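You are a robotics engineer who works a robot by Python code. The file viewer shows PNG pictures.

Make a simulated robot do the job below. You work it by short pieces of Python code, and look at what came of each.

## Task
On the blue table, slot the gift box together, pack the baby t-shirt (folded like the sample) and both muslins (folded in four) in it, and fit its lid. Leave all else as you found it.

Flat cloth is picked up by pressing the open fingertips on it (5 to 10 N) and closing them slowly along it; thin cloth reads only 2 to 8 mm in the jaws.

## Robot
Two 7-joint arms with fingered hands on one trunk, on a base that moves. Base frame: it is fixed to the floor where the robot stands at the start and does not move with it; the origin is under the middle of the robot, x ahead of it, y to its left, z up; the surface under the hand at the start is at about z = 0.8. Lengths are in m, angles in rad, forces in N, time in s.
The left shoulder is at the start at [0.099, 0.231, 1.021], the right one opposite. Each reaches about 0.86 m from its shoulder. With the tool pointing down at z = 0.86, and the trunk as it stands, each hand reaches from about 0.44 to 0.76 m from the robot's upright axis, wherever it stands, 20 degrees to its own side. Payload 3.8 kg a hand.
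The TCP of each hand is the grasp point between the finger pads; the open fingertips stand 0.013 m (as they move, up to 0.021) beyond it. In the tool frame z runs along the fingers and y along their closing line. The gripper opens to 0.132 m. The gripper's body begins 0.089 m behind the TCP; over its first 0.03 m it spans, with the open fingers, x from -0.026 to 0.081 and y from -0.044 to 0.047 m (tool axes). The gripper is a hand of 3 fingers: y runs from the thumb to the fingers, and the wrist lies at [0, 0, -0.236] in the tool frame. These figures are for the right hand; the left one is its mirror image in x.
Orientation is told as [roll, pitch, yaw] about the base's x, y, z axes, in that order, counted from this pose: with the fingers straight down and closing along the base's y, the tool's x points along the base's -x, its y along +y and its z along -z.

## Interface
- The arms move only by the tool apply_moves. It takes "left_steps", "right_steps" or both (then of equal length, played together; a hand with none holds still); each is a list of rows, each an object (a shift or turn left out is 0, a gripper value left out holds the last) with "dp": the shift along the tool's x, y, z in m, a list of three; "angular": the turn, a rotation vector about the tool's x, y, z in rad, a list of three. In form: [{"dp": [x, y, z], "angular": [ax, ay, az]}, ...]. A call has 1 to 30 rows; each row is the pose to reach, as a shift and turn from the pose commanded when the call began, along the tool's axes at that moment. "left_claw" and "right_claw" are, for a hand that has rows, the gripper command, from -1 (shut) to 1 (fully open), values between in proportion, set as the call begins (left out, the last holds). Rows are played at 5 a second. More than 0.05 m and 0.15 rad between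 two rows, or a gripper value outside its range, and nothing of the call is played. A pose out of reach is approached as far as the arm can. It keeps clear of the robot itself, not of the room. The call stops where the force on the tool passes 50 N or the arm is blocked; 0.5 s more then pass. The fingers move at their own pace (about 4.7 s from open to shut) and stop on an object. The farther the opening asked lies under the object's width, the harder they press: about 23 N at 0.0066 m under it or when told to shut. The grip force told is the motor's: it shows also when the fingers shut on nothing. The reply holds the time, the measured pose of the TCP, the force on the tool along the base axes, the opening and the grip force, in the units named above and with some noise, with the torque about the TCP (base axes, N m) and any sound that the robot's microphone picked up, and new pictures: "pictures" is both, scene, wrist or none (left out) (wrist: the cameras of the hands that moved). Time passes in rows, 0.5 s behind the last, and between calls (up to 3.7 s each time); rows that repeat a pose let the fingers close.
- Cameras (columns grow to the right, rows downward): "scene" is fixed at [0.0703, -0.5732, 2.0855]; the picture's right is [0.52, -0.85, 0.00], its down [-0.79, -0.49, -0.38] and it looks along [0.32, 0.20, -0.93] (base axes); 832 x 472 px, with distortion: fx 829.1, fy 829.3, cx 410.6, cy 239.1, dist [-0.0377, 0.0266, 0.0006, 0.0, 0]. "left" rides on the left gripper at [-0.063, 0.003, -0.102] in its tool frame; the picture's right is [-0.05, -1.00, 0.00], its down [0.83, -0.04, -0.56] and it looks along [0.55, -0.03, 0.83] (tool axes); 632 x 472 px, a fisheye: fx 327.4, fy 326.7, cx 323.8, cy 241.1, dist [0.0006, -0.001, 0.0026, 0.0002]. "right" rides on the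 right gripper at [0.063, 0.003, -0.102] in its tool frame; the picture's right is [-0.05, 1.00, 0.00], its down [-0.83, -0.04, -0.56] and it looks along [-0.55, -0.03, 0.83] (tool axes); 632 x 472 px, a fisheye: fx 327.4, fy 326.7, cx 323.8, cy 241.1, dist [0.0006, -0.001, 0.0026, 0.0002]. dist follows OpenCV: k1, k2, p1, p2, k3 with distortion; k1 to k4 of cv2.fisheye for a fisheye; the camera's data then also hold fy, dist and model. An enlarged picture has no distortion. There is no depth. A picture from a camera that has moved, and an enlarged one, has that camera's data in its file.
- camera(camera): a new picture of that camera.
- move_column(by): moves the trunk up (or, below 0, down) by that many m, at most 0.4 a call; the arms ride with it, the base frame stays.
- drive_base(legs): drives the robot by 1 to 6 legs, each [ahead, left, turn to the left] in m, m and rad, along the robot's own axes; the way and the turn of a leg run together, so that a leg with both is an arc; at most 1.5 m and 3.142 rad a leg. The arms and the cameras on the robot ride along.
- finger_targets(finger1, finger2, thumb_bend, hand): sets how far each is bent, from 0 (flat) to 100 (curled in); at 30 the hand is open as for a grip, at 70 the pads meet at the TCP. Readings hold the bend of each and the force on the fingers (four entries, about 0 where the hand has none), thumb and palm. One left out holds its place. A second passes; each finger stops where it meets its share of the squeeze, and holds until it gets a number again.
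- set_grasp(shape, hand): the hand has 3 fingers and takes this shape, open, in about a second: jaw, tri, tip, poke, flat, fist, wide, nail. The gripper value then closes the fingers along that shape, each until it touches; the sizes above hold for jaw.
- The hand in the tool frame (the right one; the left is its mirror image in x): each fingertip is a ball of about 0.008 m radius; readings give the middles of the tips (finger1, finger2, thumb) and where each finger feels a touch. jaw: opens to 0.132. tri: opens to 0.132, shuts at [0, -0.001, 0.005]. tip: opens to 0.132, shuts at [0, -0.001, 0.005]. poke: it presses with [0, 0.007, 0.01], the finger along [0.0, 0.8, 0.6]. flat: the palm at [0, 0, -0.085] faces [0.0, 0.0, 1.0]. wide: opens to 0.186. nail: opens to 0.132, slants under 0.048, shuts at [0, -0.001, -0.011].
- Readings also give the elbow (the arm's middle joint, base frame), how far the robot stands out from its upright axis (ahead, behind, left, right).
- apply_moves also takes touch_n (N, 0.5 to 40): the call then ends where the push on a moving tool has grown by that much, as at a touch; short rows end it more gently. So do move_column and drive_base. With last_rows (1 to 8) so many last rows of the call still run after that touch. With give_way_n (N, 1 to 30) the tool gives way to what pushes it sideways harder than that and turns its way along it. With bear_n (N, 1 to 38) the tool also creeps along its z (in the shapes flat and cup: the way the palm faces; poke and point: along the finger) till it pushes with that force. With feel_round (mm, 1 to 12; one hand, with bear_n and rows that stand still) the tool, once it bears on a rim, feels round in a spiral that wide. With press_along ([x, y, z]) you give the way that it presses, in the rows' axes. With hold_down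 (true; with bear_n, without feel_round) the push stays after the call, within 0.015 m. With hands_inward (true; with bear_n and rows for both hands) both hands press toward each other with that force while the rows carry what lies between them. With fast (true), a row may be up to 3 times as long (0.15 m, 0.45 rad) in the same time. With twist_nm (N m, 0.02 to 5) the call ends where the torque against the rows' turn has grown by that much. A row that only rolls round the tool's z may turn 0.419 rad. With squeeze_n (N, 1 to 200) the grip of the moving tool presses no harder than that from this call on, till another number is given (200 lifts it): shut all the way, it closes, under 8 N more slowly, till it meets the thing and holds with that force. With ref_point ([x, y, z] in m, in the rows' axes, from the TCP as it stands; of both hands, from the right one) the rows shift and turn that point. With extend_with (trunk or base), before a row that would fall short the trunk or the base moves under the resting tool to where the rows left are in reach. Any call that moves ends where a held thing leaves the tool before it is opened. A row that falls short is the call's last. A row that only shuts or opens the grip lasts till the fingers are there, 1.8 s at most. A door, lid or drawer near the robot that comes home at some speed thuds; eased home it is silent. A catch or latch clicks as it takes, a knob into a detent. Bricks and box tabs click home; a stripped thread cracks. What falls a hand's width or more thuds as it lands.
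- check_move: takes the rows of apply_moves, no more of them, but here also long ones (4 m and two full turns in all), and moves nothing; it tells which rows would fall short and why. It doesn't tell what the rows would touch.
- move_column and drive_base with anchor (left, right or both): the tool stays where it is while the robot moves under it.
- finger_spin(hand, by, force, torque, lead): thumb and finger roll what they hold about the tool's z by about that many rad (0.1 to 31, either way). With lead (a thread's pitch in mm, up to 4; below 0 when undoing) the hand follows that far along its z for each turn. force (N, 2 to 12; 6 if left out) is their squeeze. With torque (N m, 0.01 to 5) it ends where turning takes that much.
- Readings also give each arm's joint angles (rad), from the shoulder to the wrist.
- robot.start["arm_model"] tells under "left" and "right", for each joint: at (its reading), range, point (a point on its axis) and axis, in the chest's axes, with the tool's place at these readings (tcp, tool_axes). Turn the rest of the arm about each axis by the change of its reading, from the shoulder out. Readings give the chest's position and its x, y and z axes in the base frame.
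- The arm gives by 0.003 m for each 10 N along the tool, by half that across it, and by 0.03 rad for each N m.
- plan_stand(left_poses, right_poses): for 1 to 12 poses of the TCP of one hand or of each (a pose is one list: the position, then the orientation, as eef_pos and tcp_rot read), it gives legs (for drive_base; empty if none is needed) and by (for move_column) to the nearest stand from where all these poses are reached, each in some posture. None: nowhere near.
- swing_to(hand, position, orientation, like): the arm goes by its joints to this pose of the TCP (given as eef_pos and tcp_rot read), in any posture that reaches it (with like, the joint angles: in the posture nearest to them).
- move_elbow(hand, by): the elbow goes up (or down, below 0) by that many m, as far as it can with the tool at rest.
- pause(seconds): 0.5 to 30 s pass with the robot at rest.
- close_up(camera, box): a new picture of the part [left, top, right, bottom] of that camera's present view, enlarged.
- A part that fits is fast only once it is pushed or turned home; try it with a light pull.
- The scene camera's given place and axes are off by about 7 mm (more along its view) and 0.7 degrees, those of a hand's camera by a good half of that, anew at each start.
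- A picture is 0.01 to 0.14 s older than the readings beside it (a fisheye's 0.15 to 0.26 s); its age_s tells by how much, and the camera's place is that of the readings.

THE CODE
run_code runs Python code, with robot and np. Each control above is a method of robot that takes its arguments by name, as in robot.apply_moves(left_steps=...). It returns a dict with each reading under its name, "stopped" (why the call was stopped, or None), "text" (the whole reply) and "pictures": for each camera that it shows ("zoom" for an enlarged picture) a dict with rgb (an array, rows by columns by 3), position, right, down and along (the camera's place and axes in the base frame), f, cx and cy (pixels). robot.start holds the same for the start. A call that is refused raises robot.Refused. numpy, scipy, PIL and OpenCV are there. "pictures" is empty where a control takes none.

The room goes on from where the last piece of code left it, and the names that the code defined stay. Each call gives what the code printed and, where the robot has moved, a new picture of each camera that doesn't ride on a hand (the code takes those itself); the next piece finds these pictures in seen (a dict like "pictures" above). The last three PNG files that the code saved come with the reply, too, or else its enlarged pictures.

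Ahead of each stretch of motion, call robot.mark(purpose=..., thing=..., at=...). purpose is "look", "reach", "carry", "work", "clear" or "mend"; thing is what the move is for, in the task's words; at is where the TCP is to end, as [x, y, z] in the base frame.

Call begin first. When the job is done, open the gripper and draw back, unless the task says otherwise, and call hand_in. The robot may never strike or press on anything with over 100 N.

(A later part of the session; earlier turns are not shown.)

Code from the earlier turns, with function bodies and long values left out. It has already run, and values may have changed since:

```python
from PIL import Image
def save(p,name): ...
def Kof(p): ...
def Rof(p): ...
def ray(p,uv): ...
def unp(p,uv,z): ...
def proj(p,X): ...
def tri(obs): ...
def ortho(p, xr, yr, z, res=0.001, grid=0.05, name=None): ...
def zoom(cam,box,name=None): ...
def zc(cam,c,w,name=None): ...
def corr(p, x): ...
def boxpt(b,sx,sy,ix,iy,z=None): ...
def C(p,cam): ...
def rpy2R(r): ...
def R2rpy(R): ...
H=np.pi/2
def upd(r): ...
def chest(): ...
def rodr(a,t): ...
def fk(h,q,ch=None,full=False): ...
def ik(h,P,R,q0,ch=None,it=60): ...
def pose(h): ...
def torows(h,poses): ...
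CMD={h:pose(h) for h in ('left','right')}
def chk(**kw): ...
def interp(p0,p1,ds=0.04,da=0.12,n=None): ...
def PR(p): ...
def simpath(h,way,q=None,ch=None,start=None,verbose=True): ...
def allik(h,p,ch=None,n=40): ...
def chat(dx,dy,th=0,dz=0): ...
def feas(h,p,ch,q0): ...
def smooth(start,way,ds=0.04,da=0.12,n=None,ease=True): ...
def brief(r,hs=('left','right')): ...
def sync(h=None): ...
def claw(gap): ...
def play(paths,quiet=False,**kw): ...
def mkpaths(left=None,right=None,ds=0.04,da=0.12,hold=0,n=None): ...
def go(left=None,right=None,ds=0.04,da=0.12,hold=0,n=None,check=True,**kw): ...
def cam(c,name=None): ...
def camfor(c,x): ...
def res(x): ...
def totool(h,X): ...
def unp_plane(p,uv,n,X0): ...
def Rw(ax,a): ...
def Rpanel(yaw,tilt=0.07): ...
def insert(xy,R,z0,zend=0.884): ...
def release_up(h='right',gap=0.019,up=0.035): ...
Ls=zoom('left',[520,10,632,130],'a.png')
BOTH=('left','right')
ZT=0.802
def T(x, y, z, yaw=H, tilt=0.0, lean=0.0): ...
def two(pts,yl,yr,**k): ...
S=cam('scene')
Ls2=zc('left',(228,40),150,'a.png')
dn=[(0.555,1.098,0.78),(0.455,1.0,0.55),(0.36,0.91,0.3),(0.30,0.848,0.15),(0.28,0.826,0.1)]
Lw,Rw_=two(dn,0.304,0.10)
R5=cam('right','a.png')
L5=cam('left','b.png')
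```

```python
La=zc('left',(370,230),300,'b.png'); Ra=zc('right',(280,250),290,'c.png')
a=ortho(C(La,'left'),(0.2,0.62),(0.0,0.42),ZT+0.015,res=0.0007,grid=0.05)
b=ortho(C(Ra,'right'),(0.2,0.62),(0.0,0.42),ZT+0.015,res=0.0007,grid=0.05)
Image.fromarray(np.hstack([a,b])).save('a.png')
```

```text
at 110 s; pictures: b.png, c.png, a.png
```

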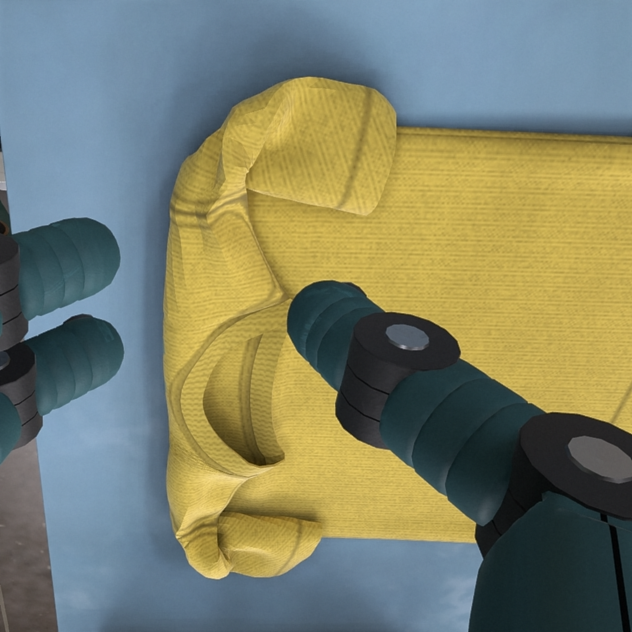

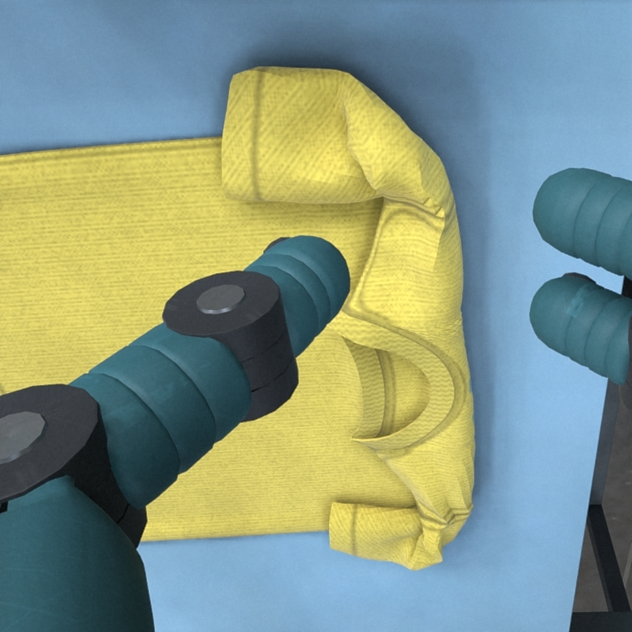

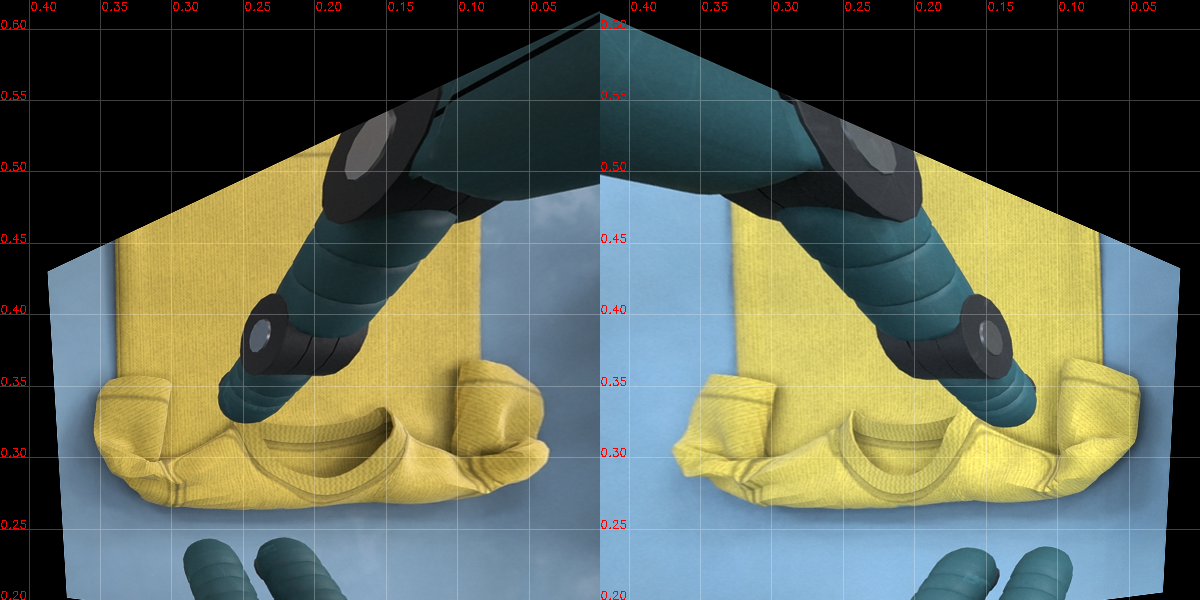

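```python
S=cam('scene')
print(unp(C(S,'scene'),[(134,72),(247,128)],ZT+0.003), unp(C(L5,'left'),[(578,158)],ZT+0.003), unp(C(R5,'right'),[(76,197)],ZT+0.003))
Sz=zc('scene',(190,110),200,'a.png')
up=[(0.52,0.815,0.0),(0.51,0.87,0.0),(0.42,1.0,0.2),(0.31,1.12,0.5),(0.27,1.19,0.7),(0.28,1.15,0.6),(0.40,1.0,0.3),(0.52,0.88,0.0),(0.56,0.82,0.0)]
Lw,Rw_=two(up,0.312,0.093)
simpath('left',Lw); simpath('right',Rw_)
print(robot.check_move(left_steps=torows('left',Lw),right_steps=torows('right',Rw_))['text'])
```

```text
[[0.5346 0.3399 0.805 ]
 [0.5426 0.0864 0.805 ]] [[0.5363 0.3376 0.805 ]] [[0.5465 0.0866 0.805 ]]
[0.52  0.312 0.815] [ 2.33  0.97 -1.75  1.38 -1.23  1.37  0.83] err 0.0000 max 0.0000 elbow [0.3  0.51 1.1 ]
[0.51  0.312 0.87 ] [ 2.42  1.01 -1.73  1.4  -1.18  1.47  0.84] err 0.0000 max 0.0000 elbow [0.29 0.51 1.13]
[0.42  0.312 1.   ] [ 2.65  1.24 -1.55  1.82 -1.2   1.61  1.13] err 0.0000 max 0.0000 elbow [0.23 0.57 1.18]
[0.31  0.312 1.12 ] [ 2.84  1.33 -1.19  2.08 -1.14  1.85  1.43] err 0.0000 max 0.0000 elbow [0.18 0.59 1.21]
[0.27  0.312 1.19 ] [ 2.94  1.28 -1.03  2.06 -1.16  1.98  1.49] err 0.0081 max 0.0081 elbow [0.17 0.58 1.24]
[0.28  0.312 1.15 ] [ 2.89  1.32 -1.09  2.11 -1.12  1.92  1.5 ] err 0.0000 max 0.0000 elbow [0.17 0.58 1.22]
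[0.4   0.312 1.   ] [ 2.67  1.3  -1.52  1.99 -1.27  1.57  1.24] err 0.0000 max 0.0000 elbow [0.22 0.58 1.18]
[0.52  0.312 0.88 ] [ 2.46  0.98 -1.78  1.33 -1.13  1.46  0.79] err 0.0000 max 0.0000 elbow [0.29 0.5  1.14]
[0.56  0.312 0.82 ] [ 2.35  0.86 -1.81  1.13 -1.14  1.39  0.68] err 0.0000 max 0.0000 elbow [0.31 0.48 1.1 ]
[0.52  0.093 0.815] [ 2.21  0.78 -1.48  1.28 -1.38  1.51  0.97] err 0.0000 max 0.0000 elbow [ 0.33 -0.14  1.06]
[0.51  0.093 0.87 ] [ 2.31  0.81 -1.48  1.29 -1.31  1.59  0.98] err 0.0000 max 0.0000 elbow [ 0.32 -0.14  1.09]
[0.42  0.093 1.   ] [ 2.55  1.   -1.37  1.72 -1.26  1.68  1.3 ] err 0.0000 max 0.0000 elbow [ 0.28 -0.18  1.17]
[0.31  0.093 1.12 ] [ 2.81  1.05 -1.14  1.97 -1.2   1.87  1.6 ] err 0.0000 max 0.0000 elbow [ 0.23 -0.19  1.23]
[0.27  0.093 1.19 ] [ 2.94  1.01 -1.04  1.95 -1.22  1.98  1.65] err 0.0116 max 0.0116 elbow [ 0.2  -0.18  1.26]
[0.28  0.093 1.15 ] [ 2.89  1.03 -1.08  2.   -1.18  1.93  1.67] err 0.0000 max 0.0000 elbow [ 0.21 -0.18  1.25]
[0.4   0.093 1.   ] [ 2.59  1.05 -1.38  1.88 -1.31  1.63  1.41] err 0.0000 max 0.0000 elbow [ 0.27 -0.2   1.18]
[0.52  0.093 0.88 ] [ 2.38  0.79 -1.58  1.22 -1.23  1.56  0.92] err 0.0001 max 0.0001 elbow [ 0.32 -0.13  1.11]
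[0.56  0.093 0.82 ] [ 2.27  0.68 -1.59  1.   -1.29  1.5   0.8 ] err 0.0000 max 0.0000 elbow [ 0.33 -0.1   1.07]
every row is in reach
left fingertips at the last pose, as now bent (base frame): [[0.535, 0.325, 0.815], [0.535, 0.301, 0.814], [0.586, 0.313, 0.816]]
right fingertips at the last pose, as now bent (base frame): [[0.535, 0.08, 0.815], [0.534, 0.104, 0.814], [0.586, 0.092, 0.816]]
at 110 s; pictures: scene, a.png
```

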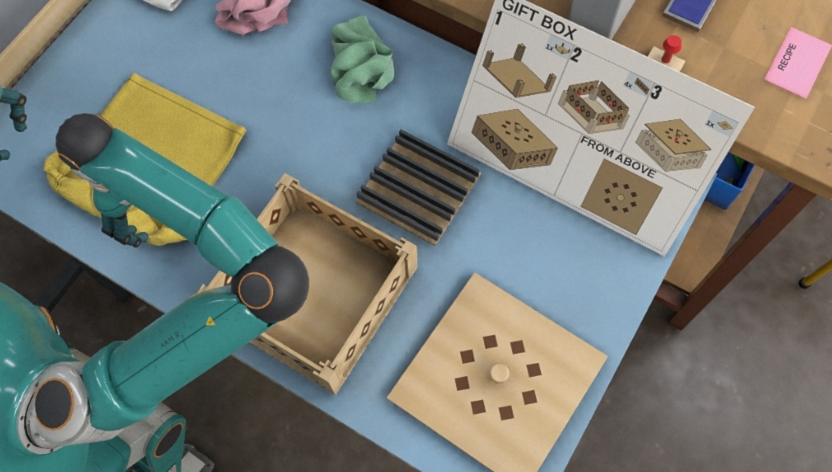

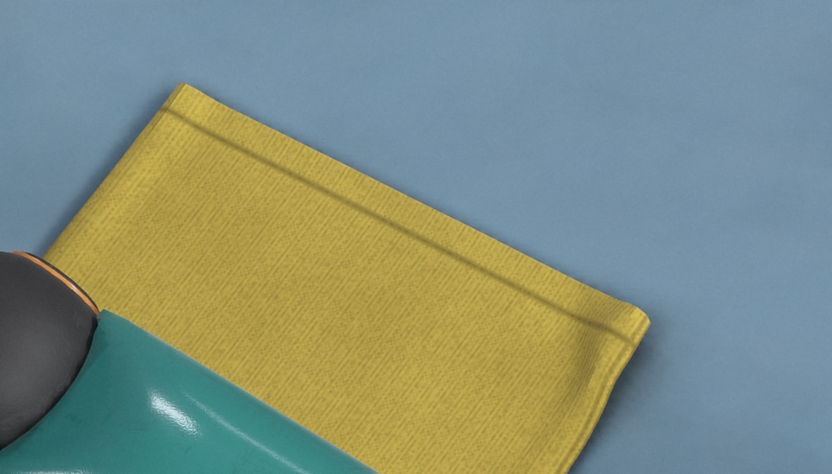

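```python
def press(hs,n=7,rows=4):
    for i in range(3):
        r=play({h:[CMD[h]]*rows for h in hs},bear_n=n,quiet=True)
        if min(r[h+'_force'][2] for h in hs)>0.6*n: break
        rows=3
    brief(r,hs); return r
def shut(hs,n=7,rows=1,**k):
    return play({h:[CMD[h]]*rows for h in hs},bear_n=n,**{h+'_claw':-1 for h in hs},**k)
sync()
robot.mark(purpose='mend',thing='baby t-shirt',at=[0.524,0.098,0.815])
r=go(left=[T(0.48,0.315,0.90),T(0.5215,0.311,0.85),T(0.5215,0.311,0.821)],right=[T(0.48,0.09,0.90),T(0.5245,0.098,0.85),T(0.5245,0.098,0.821)],ds=0.035,left_claw=claw(0.03),right_claw=claw(0.03))
sync(); press(BOTH)
R6=cam('right'); L6=cam('left')
r=shut(BOTH,rows=4)
R5=cam('right'); L5=cam('left')
Image.fromarray(np.vstack([np.hstack([L6['rgb'],R6['rgb']]),np.hstack([L5['rgb'],R5['rgb']])])).save('a.png')
```

```text
t 112.7 stopped None
 left [0.5216, 0.3098, 0.8199] [-0.001, -0.002, 1.573] F[-0.2, -0.1, 0.1] T[0.02, -0.02, 0.0] gap 0.0297 grip 0.1 q[ 2.26  0.97 -1.6   1.37 -1.31  1.45  0.85]
 right [0.525, 0.0985, 0.8212] [0.002, -0.002, 1.571] F[0.0, 0.0, 0.2] T[0.0, -0.01, 0.0] gap 0.0297 grip 0.1 q[ 2.22  0.76 -1.48  1.23 -1.37  1.52  0.95]
 left joints allow a turn about the tool's z of: [3.84, -2.269]
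 right joints allow a turn about the tool's z of: [2.094, -3.84]
t 113.7 stopped None
 left [0.5213, 0.3099, 0.8167] [-0.001, 0.0, 1.573] F[-0.7, 0.9, 5.9] T[0.02, 0.11, -0.02] gap 0.0304 grip 0.3 q[ 2.25  0.97 -1.6   1.37 -1.31  1.45  0.85]
 right [0.5239, 0.0982, 0.8144] [0.002, -0.004, 1.573] F[-0.6, -0.3, 6.7] T[-0.02, 0.09, 0.01] gap 0.0300 grip 0.1 q[ 2.21  0.76 -1.48  1.24 -1.38  1.51  0.95]
 left joints allow a turn about the tool's z of: [3.84, -2.443]
 right joints allow a turn about the tool's z of: [2.094, -3.84]
t 116.5 stopped None
 left [0.5207, 0.309, 0.817] [-0.004, 0.004, 1.571] F[-0.9, -0.4, 7.6] T[0.01, 0.07, -0.01] gap 0.0000 grip 22.8 q[ 2.25  0.97 -1.6   1.38 -1.31  1.44  0.86]
 right [0.5241, 0.0984, 0.8155] [-0.002, -0.005, 1.572] F[0.1, -0.1, 7.9] T[0.06, -0.02, 0.0] gap 0.0000 grip 23.1 q[ 2.21  0.76 -1.48  1.24 -1.38  1.51  0.96]
 left joints allow a turn about the tool's z of: [3.84, -2.443]
 right joints allow a turn about the tool's z of: [2.094, -3.84]
at 117 s; pictures: scene, a.png
```

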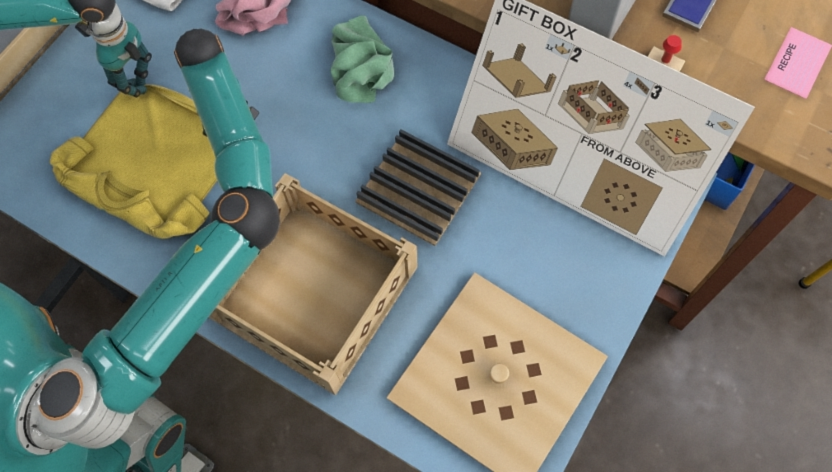

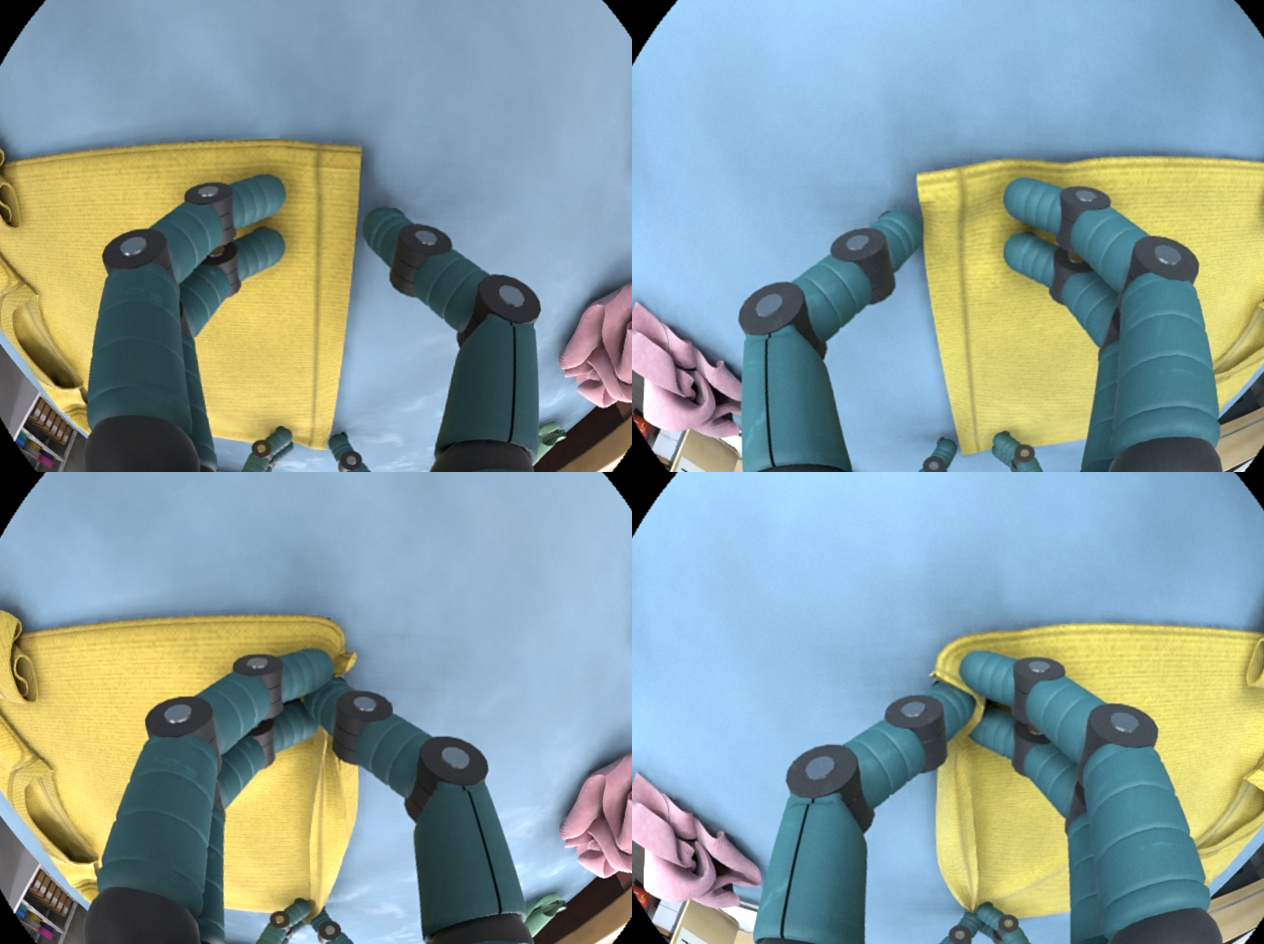

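```python
up=[(0.515,0.87,0.0),(0.43,1.0,0.2),(0.33,1.11,0.5),(0.29,1.175,0.75)]
Lw,Rw_=two(up,0.309,0.0985)
robot.mark(purpose='mend',thing='baby t-shirt',at=[0.29,0.0985,1.175])
r=go(left=Lw,right=Rw_,ds=0.032,da=0.1,hold=2)
R5=cam('right','a.png'); L5=cam('left','b.png'); Sz=zc('scene',(110,170),230,'c.png')
```

```text
t 120.0 stopped None
 left [0.2928, 0.3096, 1.172] [-0.747, -0.003, 1.573] F[0.3, -0.2, -0.4] T[0.02, -0.01, 0.01] gap 0.0000 grip 23.3 q[ 2.89  1.3  -1.05  2.13 -1.24  1.94  1.49]
 right [0.2915, 0.101, 1.1716] [-0.749, 0.005, 1.573] F[-0.1, 0.1, -0.2] T[-0.01, -0.03, -0.01] gap 0.0000 grip 23.0 q[ 2.96  1.02 -1.14  2.01 -1.29  1.91  1.65]
 left joints allow a turn about the tool's z of: [4.363, -1.396]
 right joints allow a turn about the tool's z of: [1.222, -4.538]
at 122 s; pictures: scene, a.png, b.png, c.png
```

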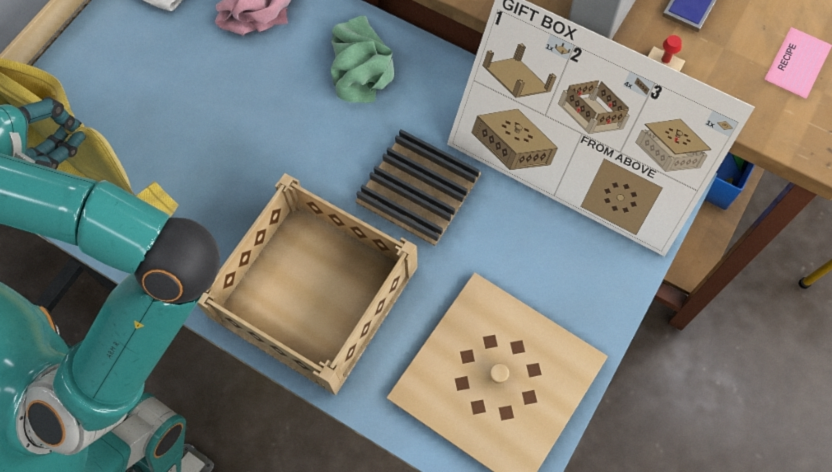

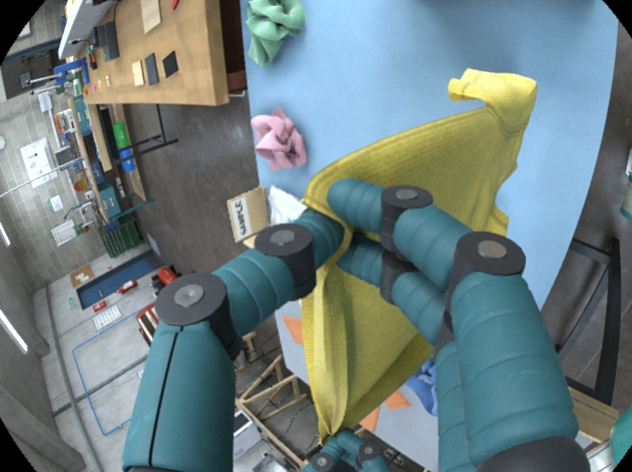

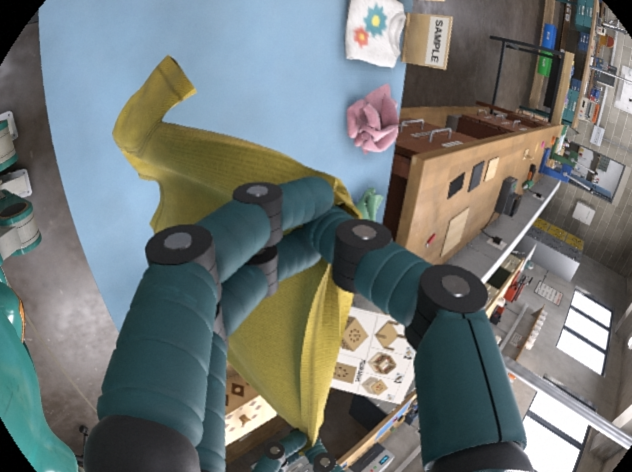

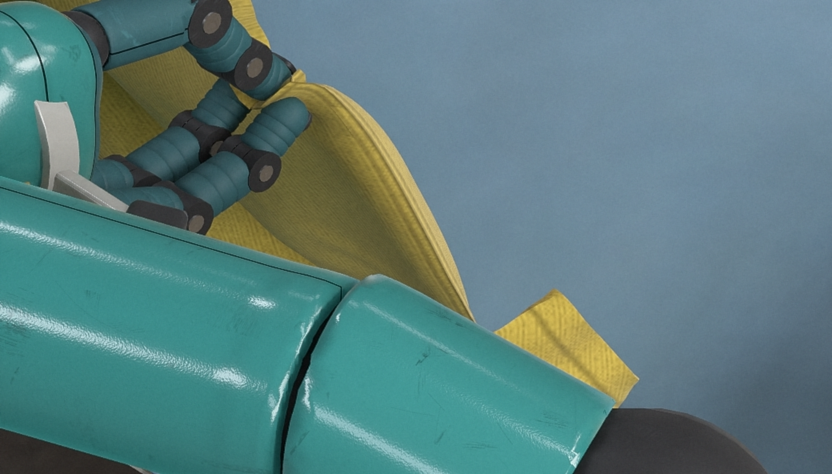

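```python
sync()
dn=[(0.285,1.125,0.6),(0.37,1.03,0.35),(0.47,0.93,0.12),(0.54,0.855,0.0),(0.565,0.824,0.0)]
Lw,Rw_=two(dn,0.309,0.099)
robot.mark(purpose='mend',thing='baby t-shirt',at=[0.565,0.099,0.824])
r=go(left=Lw,right=Rw_,ds=0.026,da=0.1,hold=1)
R5=cam('right','a.png'); L5=cam('left','b.png'); Sz=zc('scene',(150,170),300,'c.png')
```

```text
t 126.3 stopped None
 left [0.5638, 0.3072, 0.8227] [0.005, 0.005, 1.566] F[-0.5, -0.3, 0.1] T[0.04, -0.07, 0.01] gap 0.0000 grip 22.9 q[ 2.15  0.84 -1.4   1.09 -1.43  1.58  0.72]
 right [0.5644, 0.0973, 0.8226] [0.002, -0.002, 1.565] F[-0.2, 0.4, 0.1] T[-0.06, -0.04, 0.0] gap 0.0000 grip 23.0 q[ 2.19  0.64 -1.41  0.96 -1.43  1.58  0.8 ]
 left joints allow a turn about the tool's z of: [3.665, -2.269]
 right joints allow a turn about the tool's z of: [2.269, -3.665]
at 127 s; pictures: scene, a.png, b.png, c.png
```

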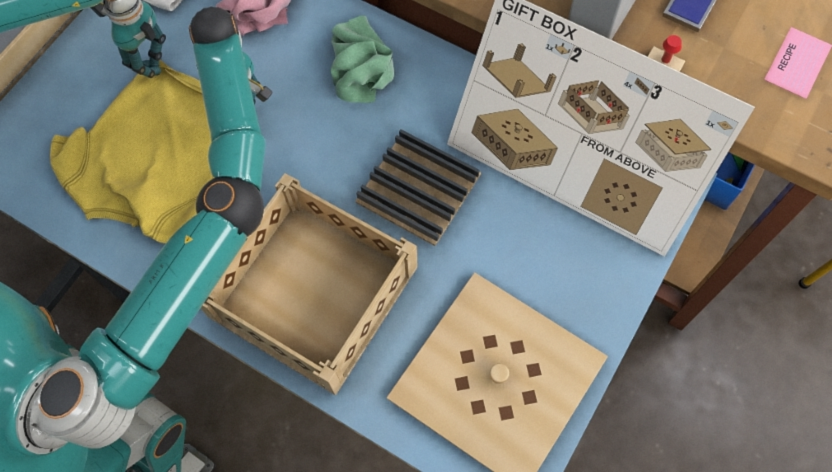

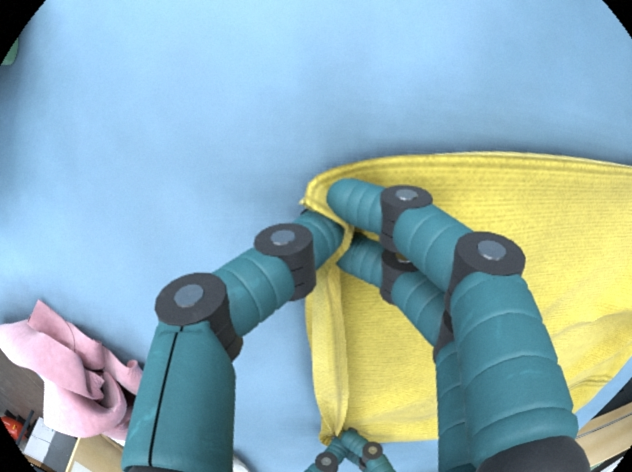

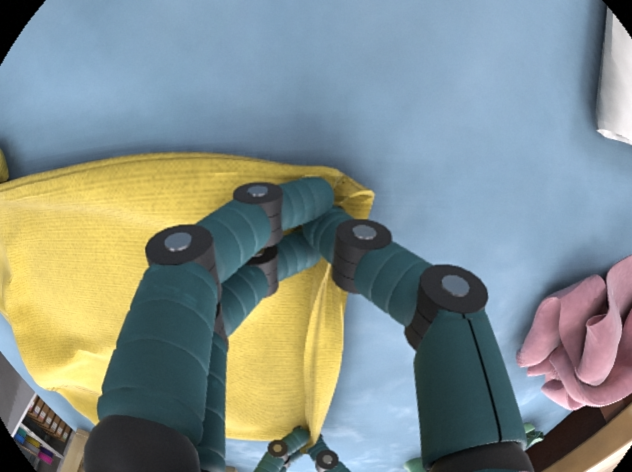

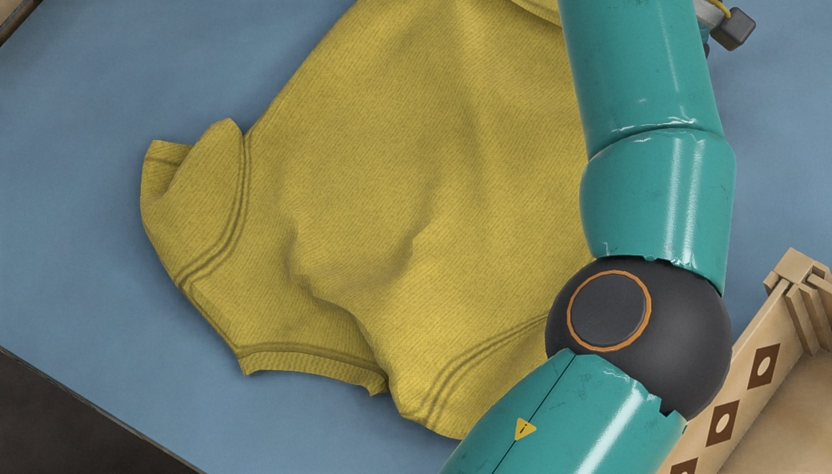

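```python
sync()
robot.mark(purpose='clear',thing='baby t-shirt',at=[0.40,0.03,0.96])
r=play({h:[CMD[h]]*4 for h in BOTH},left_claw=claw(0.03),right_claw=claw(0.03),quiet=True)
r=go(left=[T(0.566,0.309,0.86),T(0.52,0.33,0.93),T(0.40,0.36,0.96)],right=[T(0.566,0.099,0.86),T(0.52,0.07,0.93),T(0.40,0.03,0.96)],ds=0.035,hold=1)
R5=cam('right','a.png'); L5=cam('left','b.png')
a=ortho(C(L5,'left'),(0.18,0.62),(-0.03,0.45),ZT+0.008,res=0.0008,grid=0.05)
b=ortho(C(R5,'right'),(0.18,0.62),(-0.03,0.45),ZT+0.008,res=0.0008,grid=0.05)
Image.fromarray(np.hstack([a,b])).save('c.png')
```

```text
t 130.7 stopped None
 left [0.3998, 0.3598, 0.9603] [-0.002, -0.009, 1.567] F[0.2, -0.2, 0.0] T[0.05, 0.04, -0.01] gap 0.0307 grip 0.1 q[ 2.34  1.31 -1.27  1.82 -1.19  1.79  1.07]
 right [0.4004, 0.0303, 0.9605] [0.002, 0.0, 1.573] F[0.1, 0.1, 0.3] T[-0.02, 0.0, 0.0] gap 0.0307 grip 0.1 q[ 2.38  1.14 -1.29  1.77 -1.18  1.76  1.21]
 left joints allow a turn about the tool's z of: [4.014, -1.92]
 right joints allow a turn about the tool's z of: [1.92, -4.189]
at 131 s; pictures: scene, a.png, b.png, c.png
```

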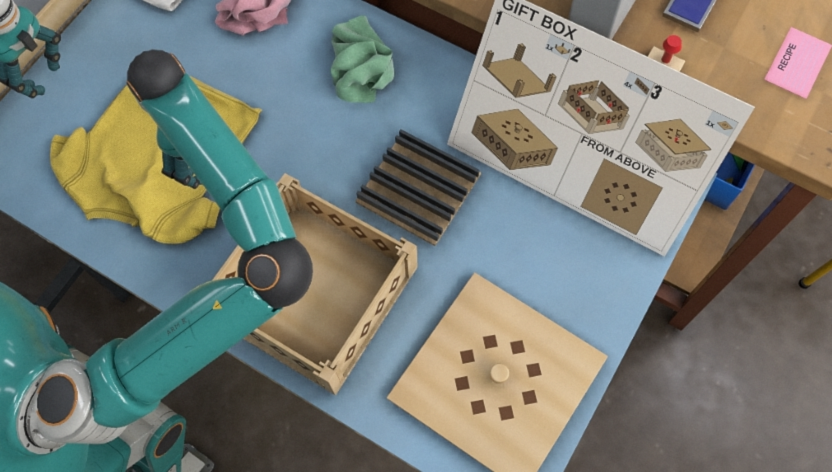

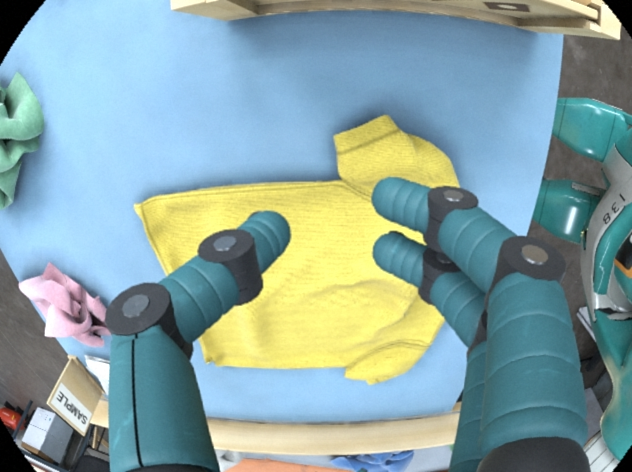

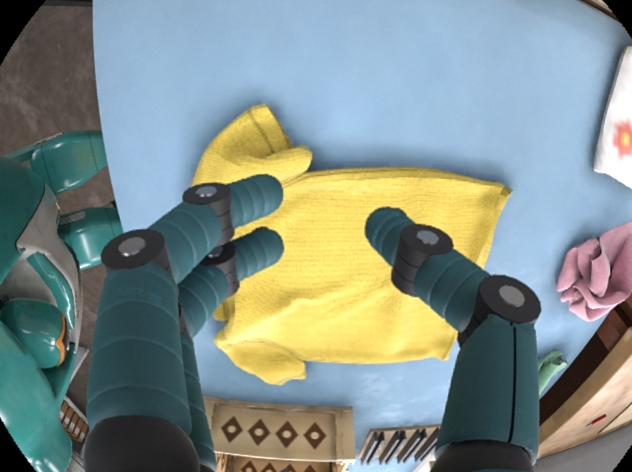

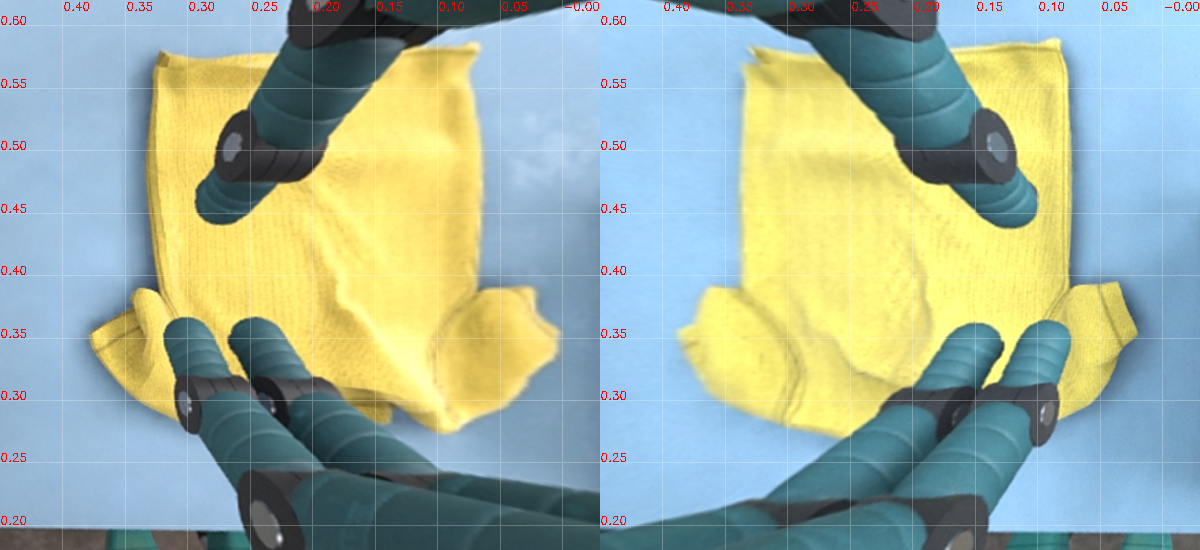

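```python
Sz=zc('scene',(140,180),200,'a.png'); La=zc('left',(262,150),150,'b.png'); Ra=zc('right',(395,165),160,'c.png')
```

```text
at 131 s; pictures: a.png, b.png, c.png
```

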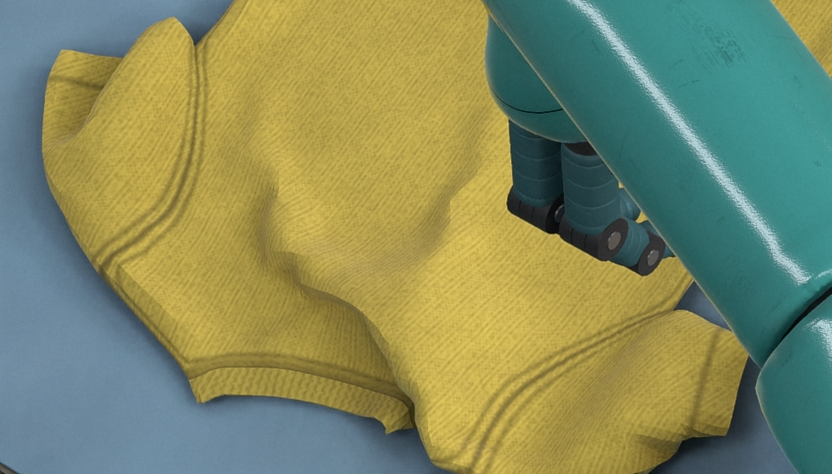

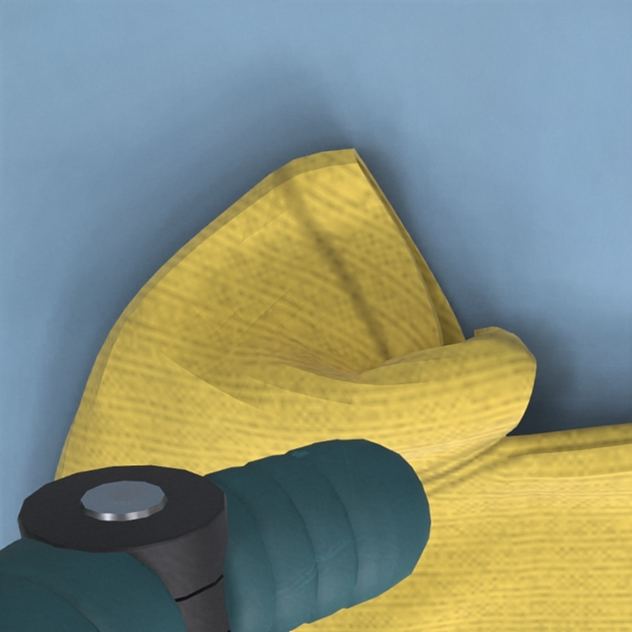

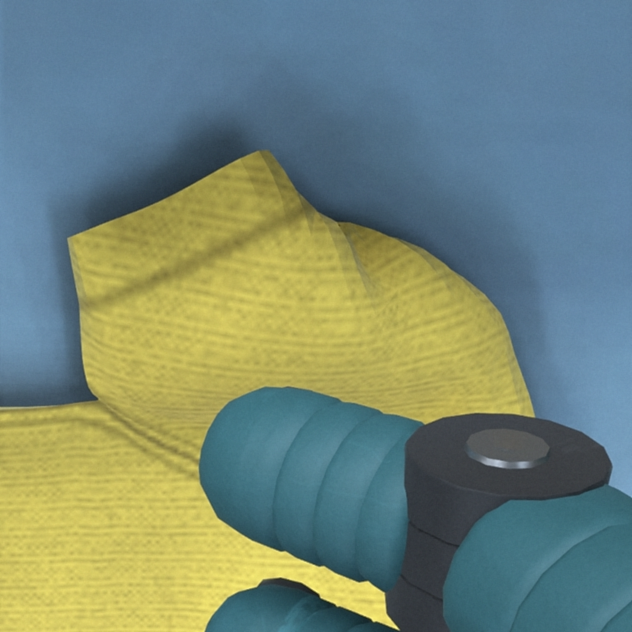

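```python
Lb=zc('left',(300,320),190,'a.png'); Rb=zc('right',(360,320),190,'b.png')
ortho(C(Sz,'scene'),(0.2,0.48),(-0.03,0.42),ZT+0.01,res=0.0005,grid=0.05,name='c.png')
```

```text
at 131 s; pictures: a.png, b.png, c.png
```

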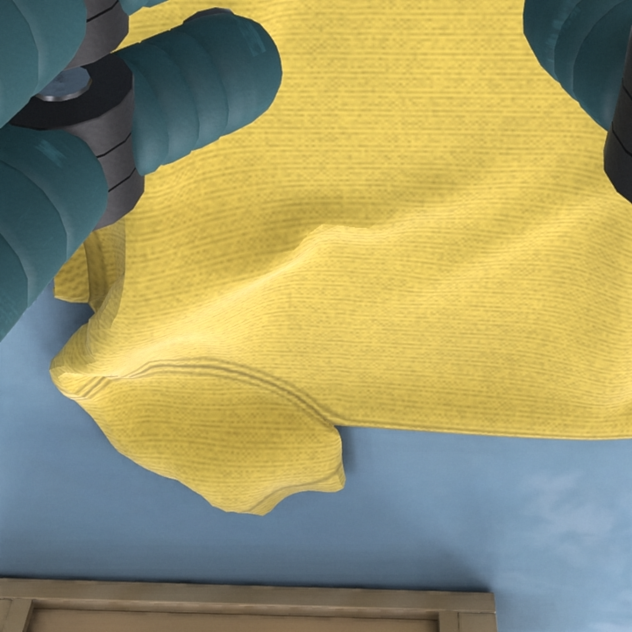

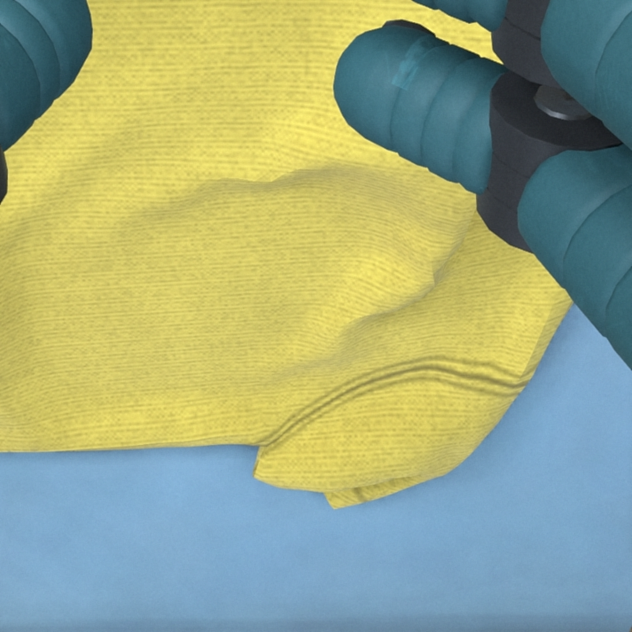

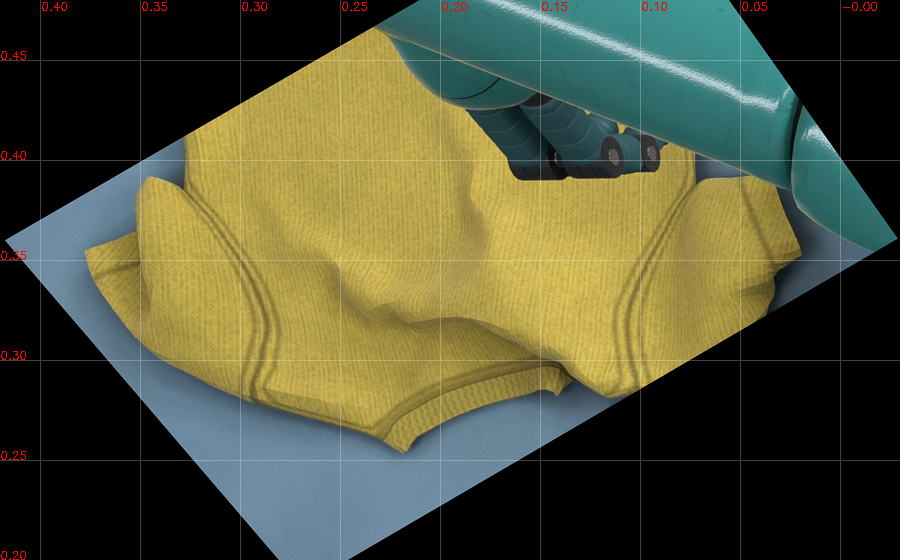

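```python
Sy=zc('scene',(175,215),139,'a.png')
print('left shoulder',tri([(C(Sz,'scene'),(100,268)),(C(Rb,'right'),(527,381))]))
print('right armpit',tri([(C(Sz,'scene'),(680,308)),(C(Lb,'left'),(338,425))]))
print('right neck',tri([(C(Sz,'scene'),(388,433)),(C(Lb,'left'),(55,298))]))
print('right tip',tri([(C(Sz,'scene'),(727,435)),(C(Lb,'left'),(263,515)),(C(Ra,'right'),(265,150))]))
print('left tip',tri([(C(Sz,'scene'),(62,50)),(C(La,'left'),(356,149)),(C(Rb,'right'),(335,508))]))
for z in (0.81,0.82,0.83,0.84): print(z,proj(C(Sy,'scene'),unp(C(Lb,'left'),[(72,399)],z)),unp(C(Lb,'left'),[(72,399)],z))
```

```text
left shoulder (array([0.2814, 0.293 , 0.8164]), [0.0016333202915051173, 0.0016333202915050915])
right armpit (array([0.3895, 0.0701, 0.8119]), [0.0006851756015535574, 0.0006851756015534704])
right neck (array([0.2828, 0.1409, 0.8123]), [0.00012119711225051826, 0.00012119711225056407])
right tip (array([0.3545, 0.0171, 0.8188]), [0.0029967252074418887, 0.003249289751411373, 0.001799216560200689])
left tip (array([0.3548, 0.3786, 0.8144]), [0.0024376959156117263, 0.0008426451249112973, 0.001990495203310144])
0.81 [[332.394  421.7244]] [[0.2806 0.0793 0.81  ]]
0.82 [[293.3305 373.3023]] [[0.2851 0.0927 0.82  ]]
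0.83 [[253.9859 324.5317]] [[0.2895 0.1062 0.83  ]]
0.84 [[214.3572 275.409 ]] [[0.294  0.1196 0.84  ]]
at 131 s; pictures: a.png
```

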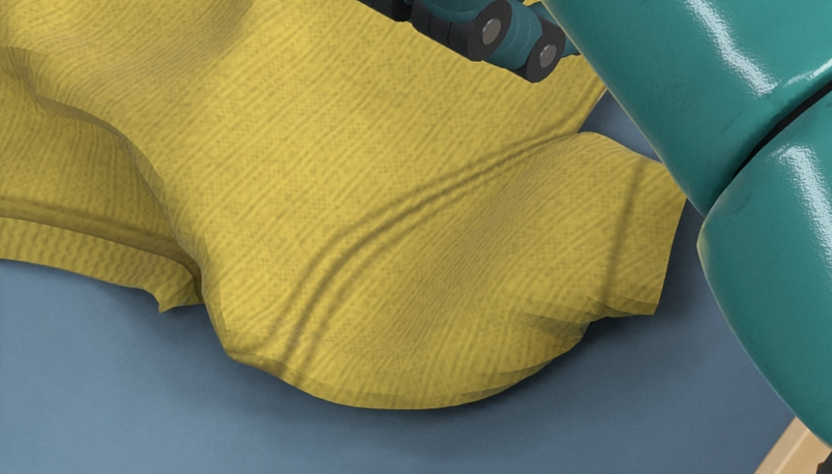

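```python
sync()
yl,yr=H-0.33,H+0.38
robot.mark(purpose='mend',thing='baby t-shirt',at=[0.297,0.1035,0.815])
r=go(left=[T(0.31,0.30,0.89,yl),T(0.294,0.289,0.85,yl),T(0.294,0.289,0.822,yl)],right=[T(0.31,0.092,0.89,yr),T(0.297,0.102,0.85,yr),T(0.297,0.102,0.822,yr)],ds=0.03,left_claw=claw(0.036),right_claw=claw(0.036))
sync(); press(BOTH)
R6=cam('right'); L6=cam('left')
Image.fromarray(np.hstack([L6['rgb'],R6['rgb']])).save('a.png')
```

```text
t 132.7 stopped None
 left [0.2938, 0.2874, 0.8224] [-0.005, 0.003, 1.243] F[0.1, 0.0, 0.0] T[0.0, 0.02, 0.0] gap 0.0360 grip 0.1 q[ 2.16  1.22 -1.36  2.32 -1.38  1.47  1.25]
 right [0.297, 0.1017, 0.8214] [-0.004, 0.002, 1.948] F[0.1, 0.0, 0.4] T[-0.01, 0.01, 0.0] gap 0.0366 grip 0.0 q[ 2.2   0.98 -1.36  2.2  -1.39  1.49  1.33]
 left joints allow a turn about the tool's z of: [4.189, -1.745]
 right joints allow a turn about the tool's z of: [1.745, -4.363]
t 134.0 stopped None
 left [0.2946, 0.2868, 0.8157] [-0.007, 0.004, 1.244] F[0.8, 0.8, 7.4] T[0.0, -0.14, 0.03] gap 0.0363 grip 0.1 q[ 2.15  1.22 -1.36  2.32 -1.4   1.47  1.25]
 right [0.2975, 0.1016, 0.8144] [-0.009, 0.002, 1.947] F[0.0, -0.5, 7.0] T[0.05, -0.2, -0.02] gap 0.0363 grip 0.0 q[ 2.19  0.98 -1.37  2.21 -1.42  1.48  1.33]
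 left joints allow a turn about the tool's z of: [4.189, -1.745]
 right joints allow a turn about the tool's z of: [1.745, -4.363]
at 134 s; pictures: scene, a.png
```

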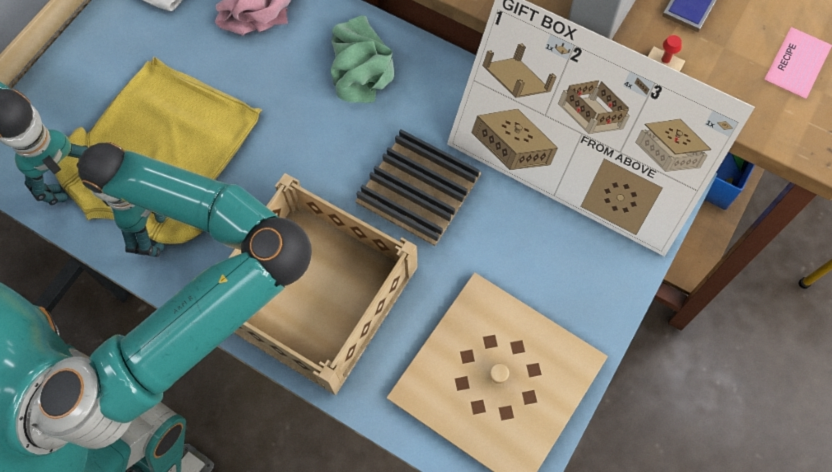

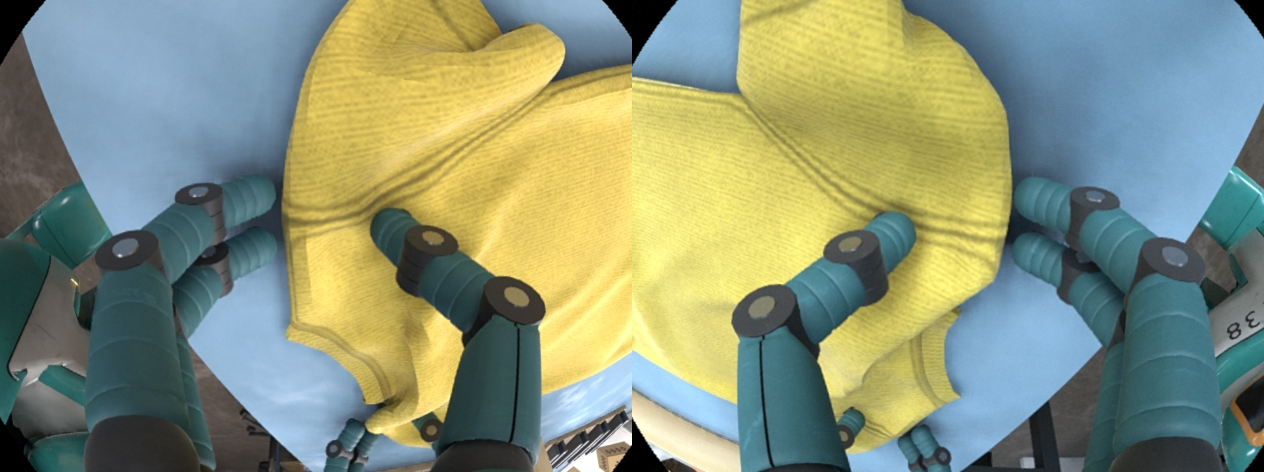

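```python
r=shut(BOTH,rows=4)
r=go(left=[T(0.293,0.292,0.86,yl),T(0.285,0.311,0.895,yl)],right=[T(0.295,0.101,0.86,yr),T(0.285,0.095,0.895,yr)],ds=0.02,hold=1)
R6=cam('right'); L6=cam('left')
Image.fromarray(np.hstack([L6['rgb'],R6['rgb']])).save('a.png')
```

```text
t 137.3 stopped None
 left [0.295, 0.2868, 0.8145] [-0.005, 0.003, 1.243] F[0.7, 0.6, 6.8] T[-0.04, -0.06, 0.0] gap 0.0023 grip 23.2 q[ 2.14  1.22 -1.36  2.32 -1.4   1.46  1.25]
 right [0.2978, 0.102, 0.8146] [-0.011, 0.0, 1.947] F[1.5, 0.3, 7.3] T[0.04, -0.12, -0.01] gap 0.0000 grip 23.5 q[ 2.19  0.98 -1.37  2.21 -1.42  1.48  1.33]
 left joints allow a turn about the tool's z of: [4.189, -1.745]
 right joints allow a turn about the tool's z of: [1.745, -4.363]
t 138.9 stopped None
 left [0.2841, 0.3114, 0.8924] [0.004, 0.0, 1.243] F[0.2, -2.6, -0.3] T[-0.01, 0.03, -0.03] gap 0.0020 grip 23.0 q[ 2.26  1.33 -1.24  2.31 -1.17  1.6   1.18]
 right [0.2842, 0.0946, 0.8925] [0.006, 0.002, 1.958] F[0.2, 2.5, -0.1] T[0.0, 0.01, 0.0] gap 0.0000 grip 22.9 q[ 2.31  1.03 -1.25  2.18 -1.2   1.6   1.31]
 left joints allow a turn about the tool's z of: [4.189, -1.92]
 right joints allow a turn about the tool's z of: [1.745, -4.363]
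at 140 s; pictures: scene, a.png
```

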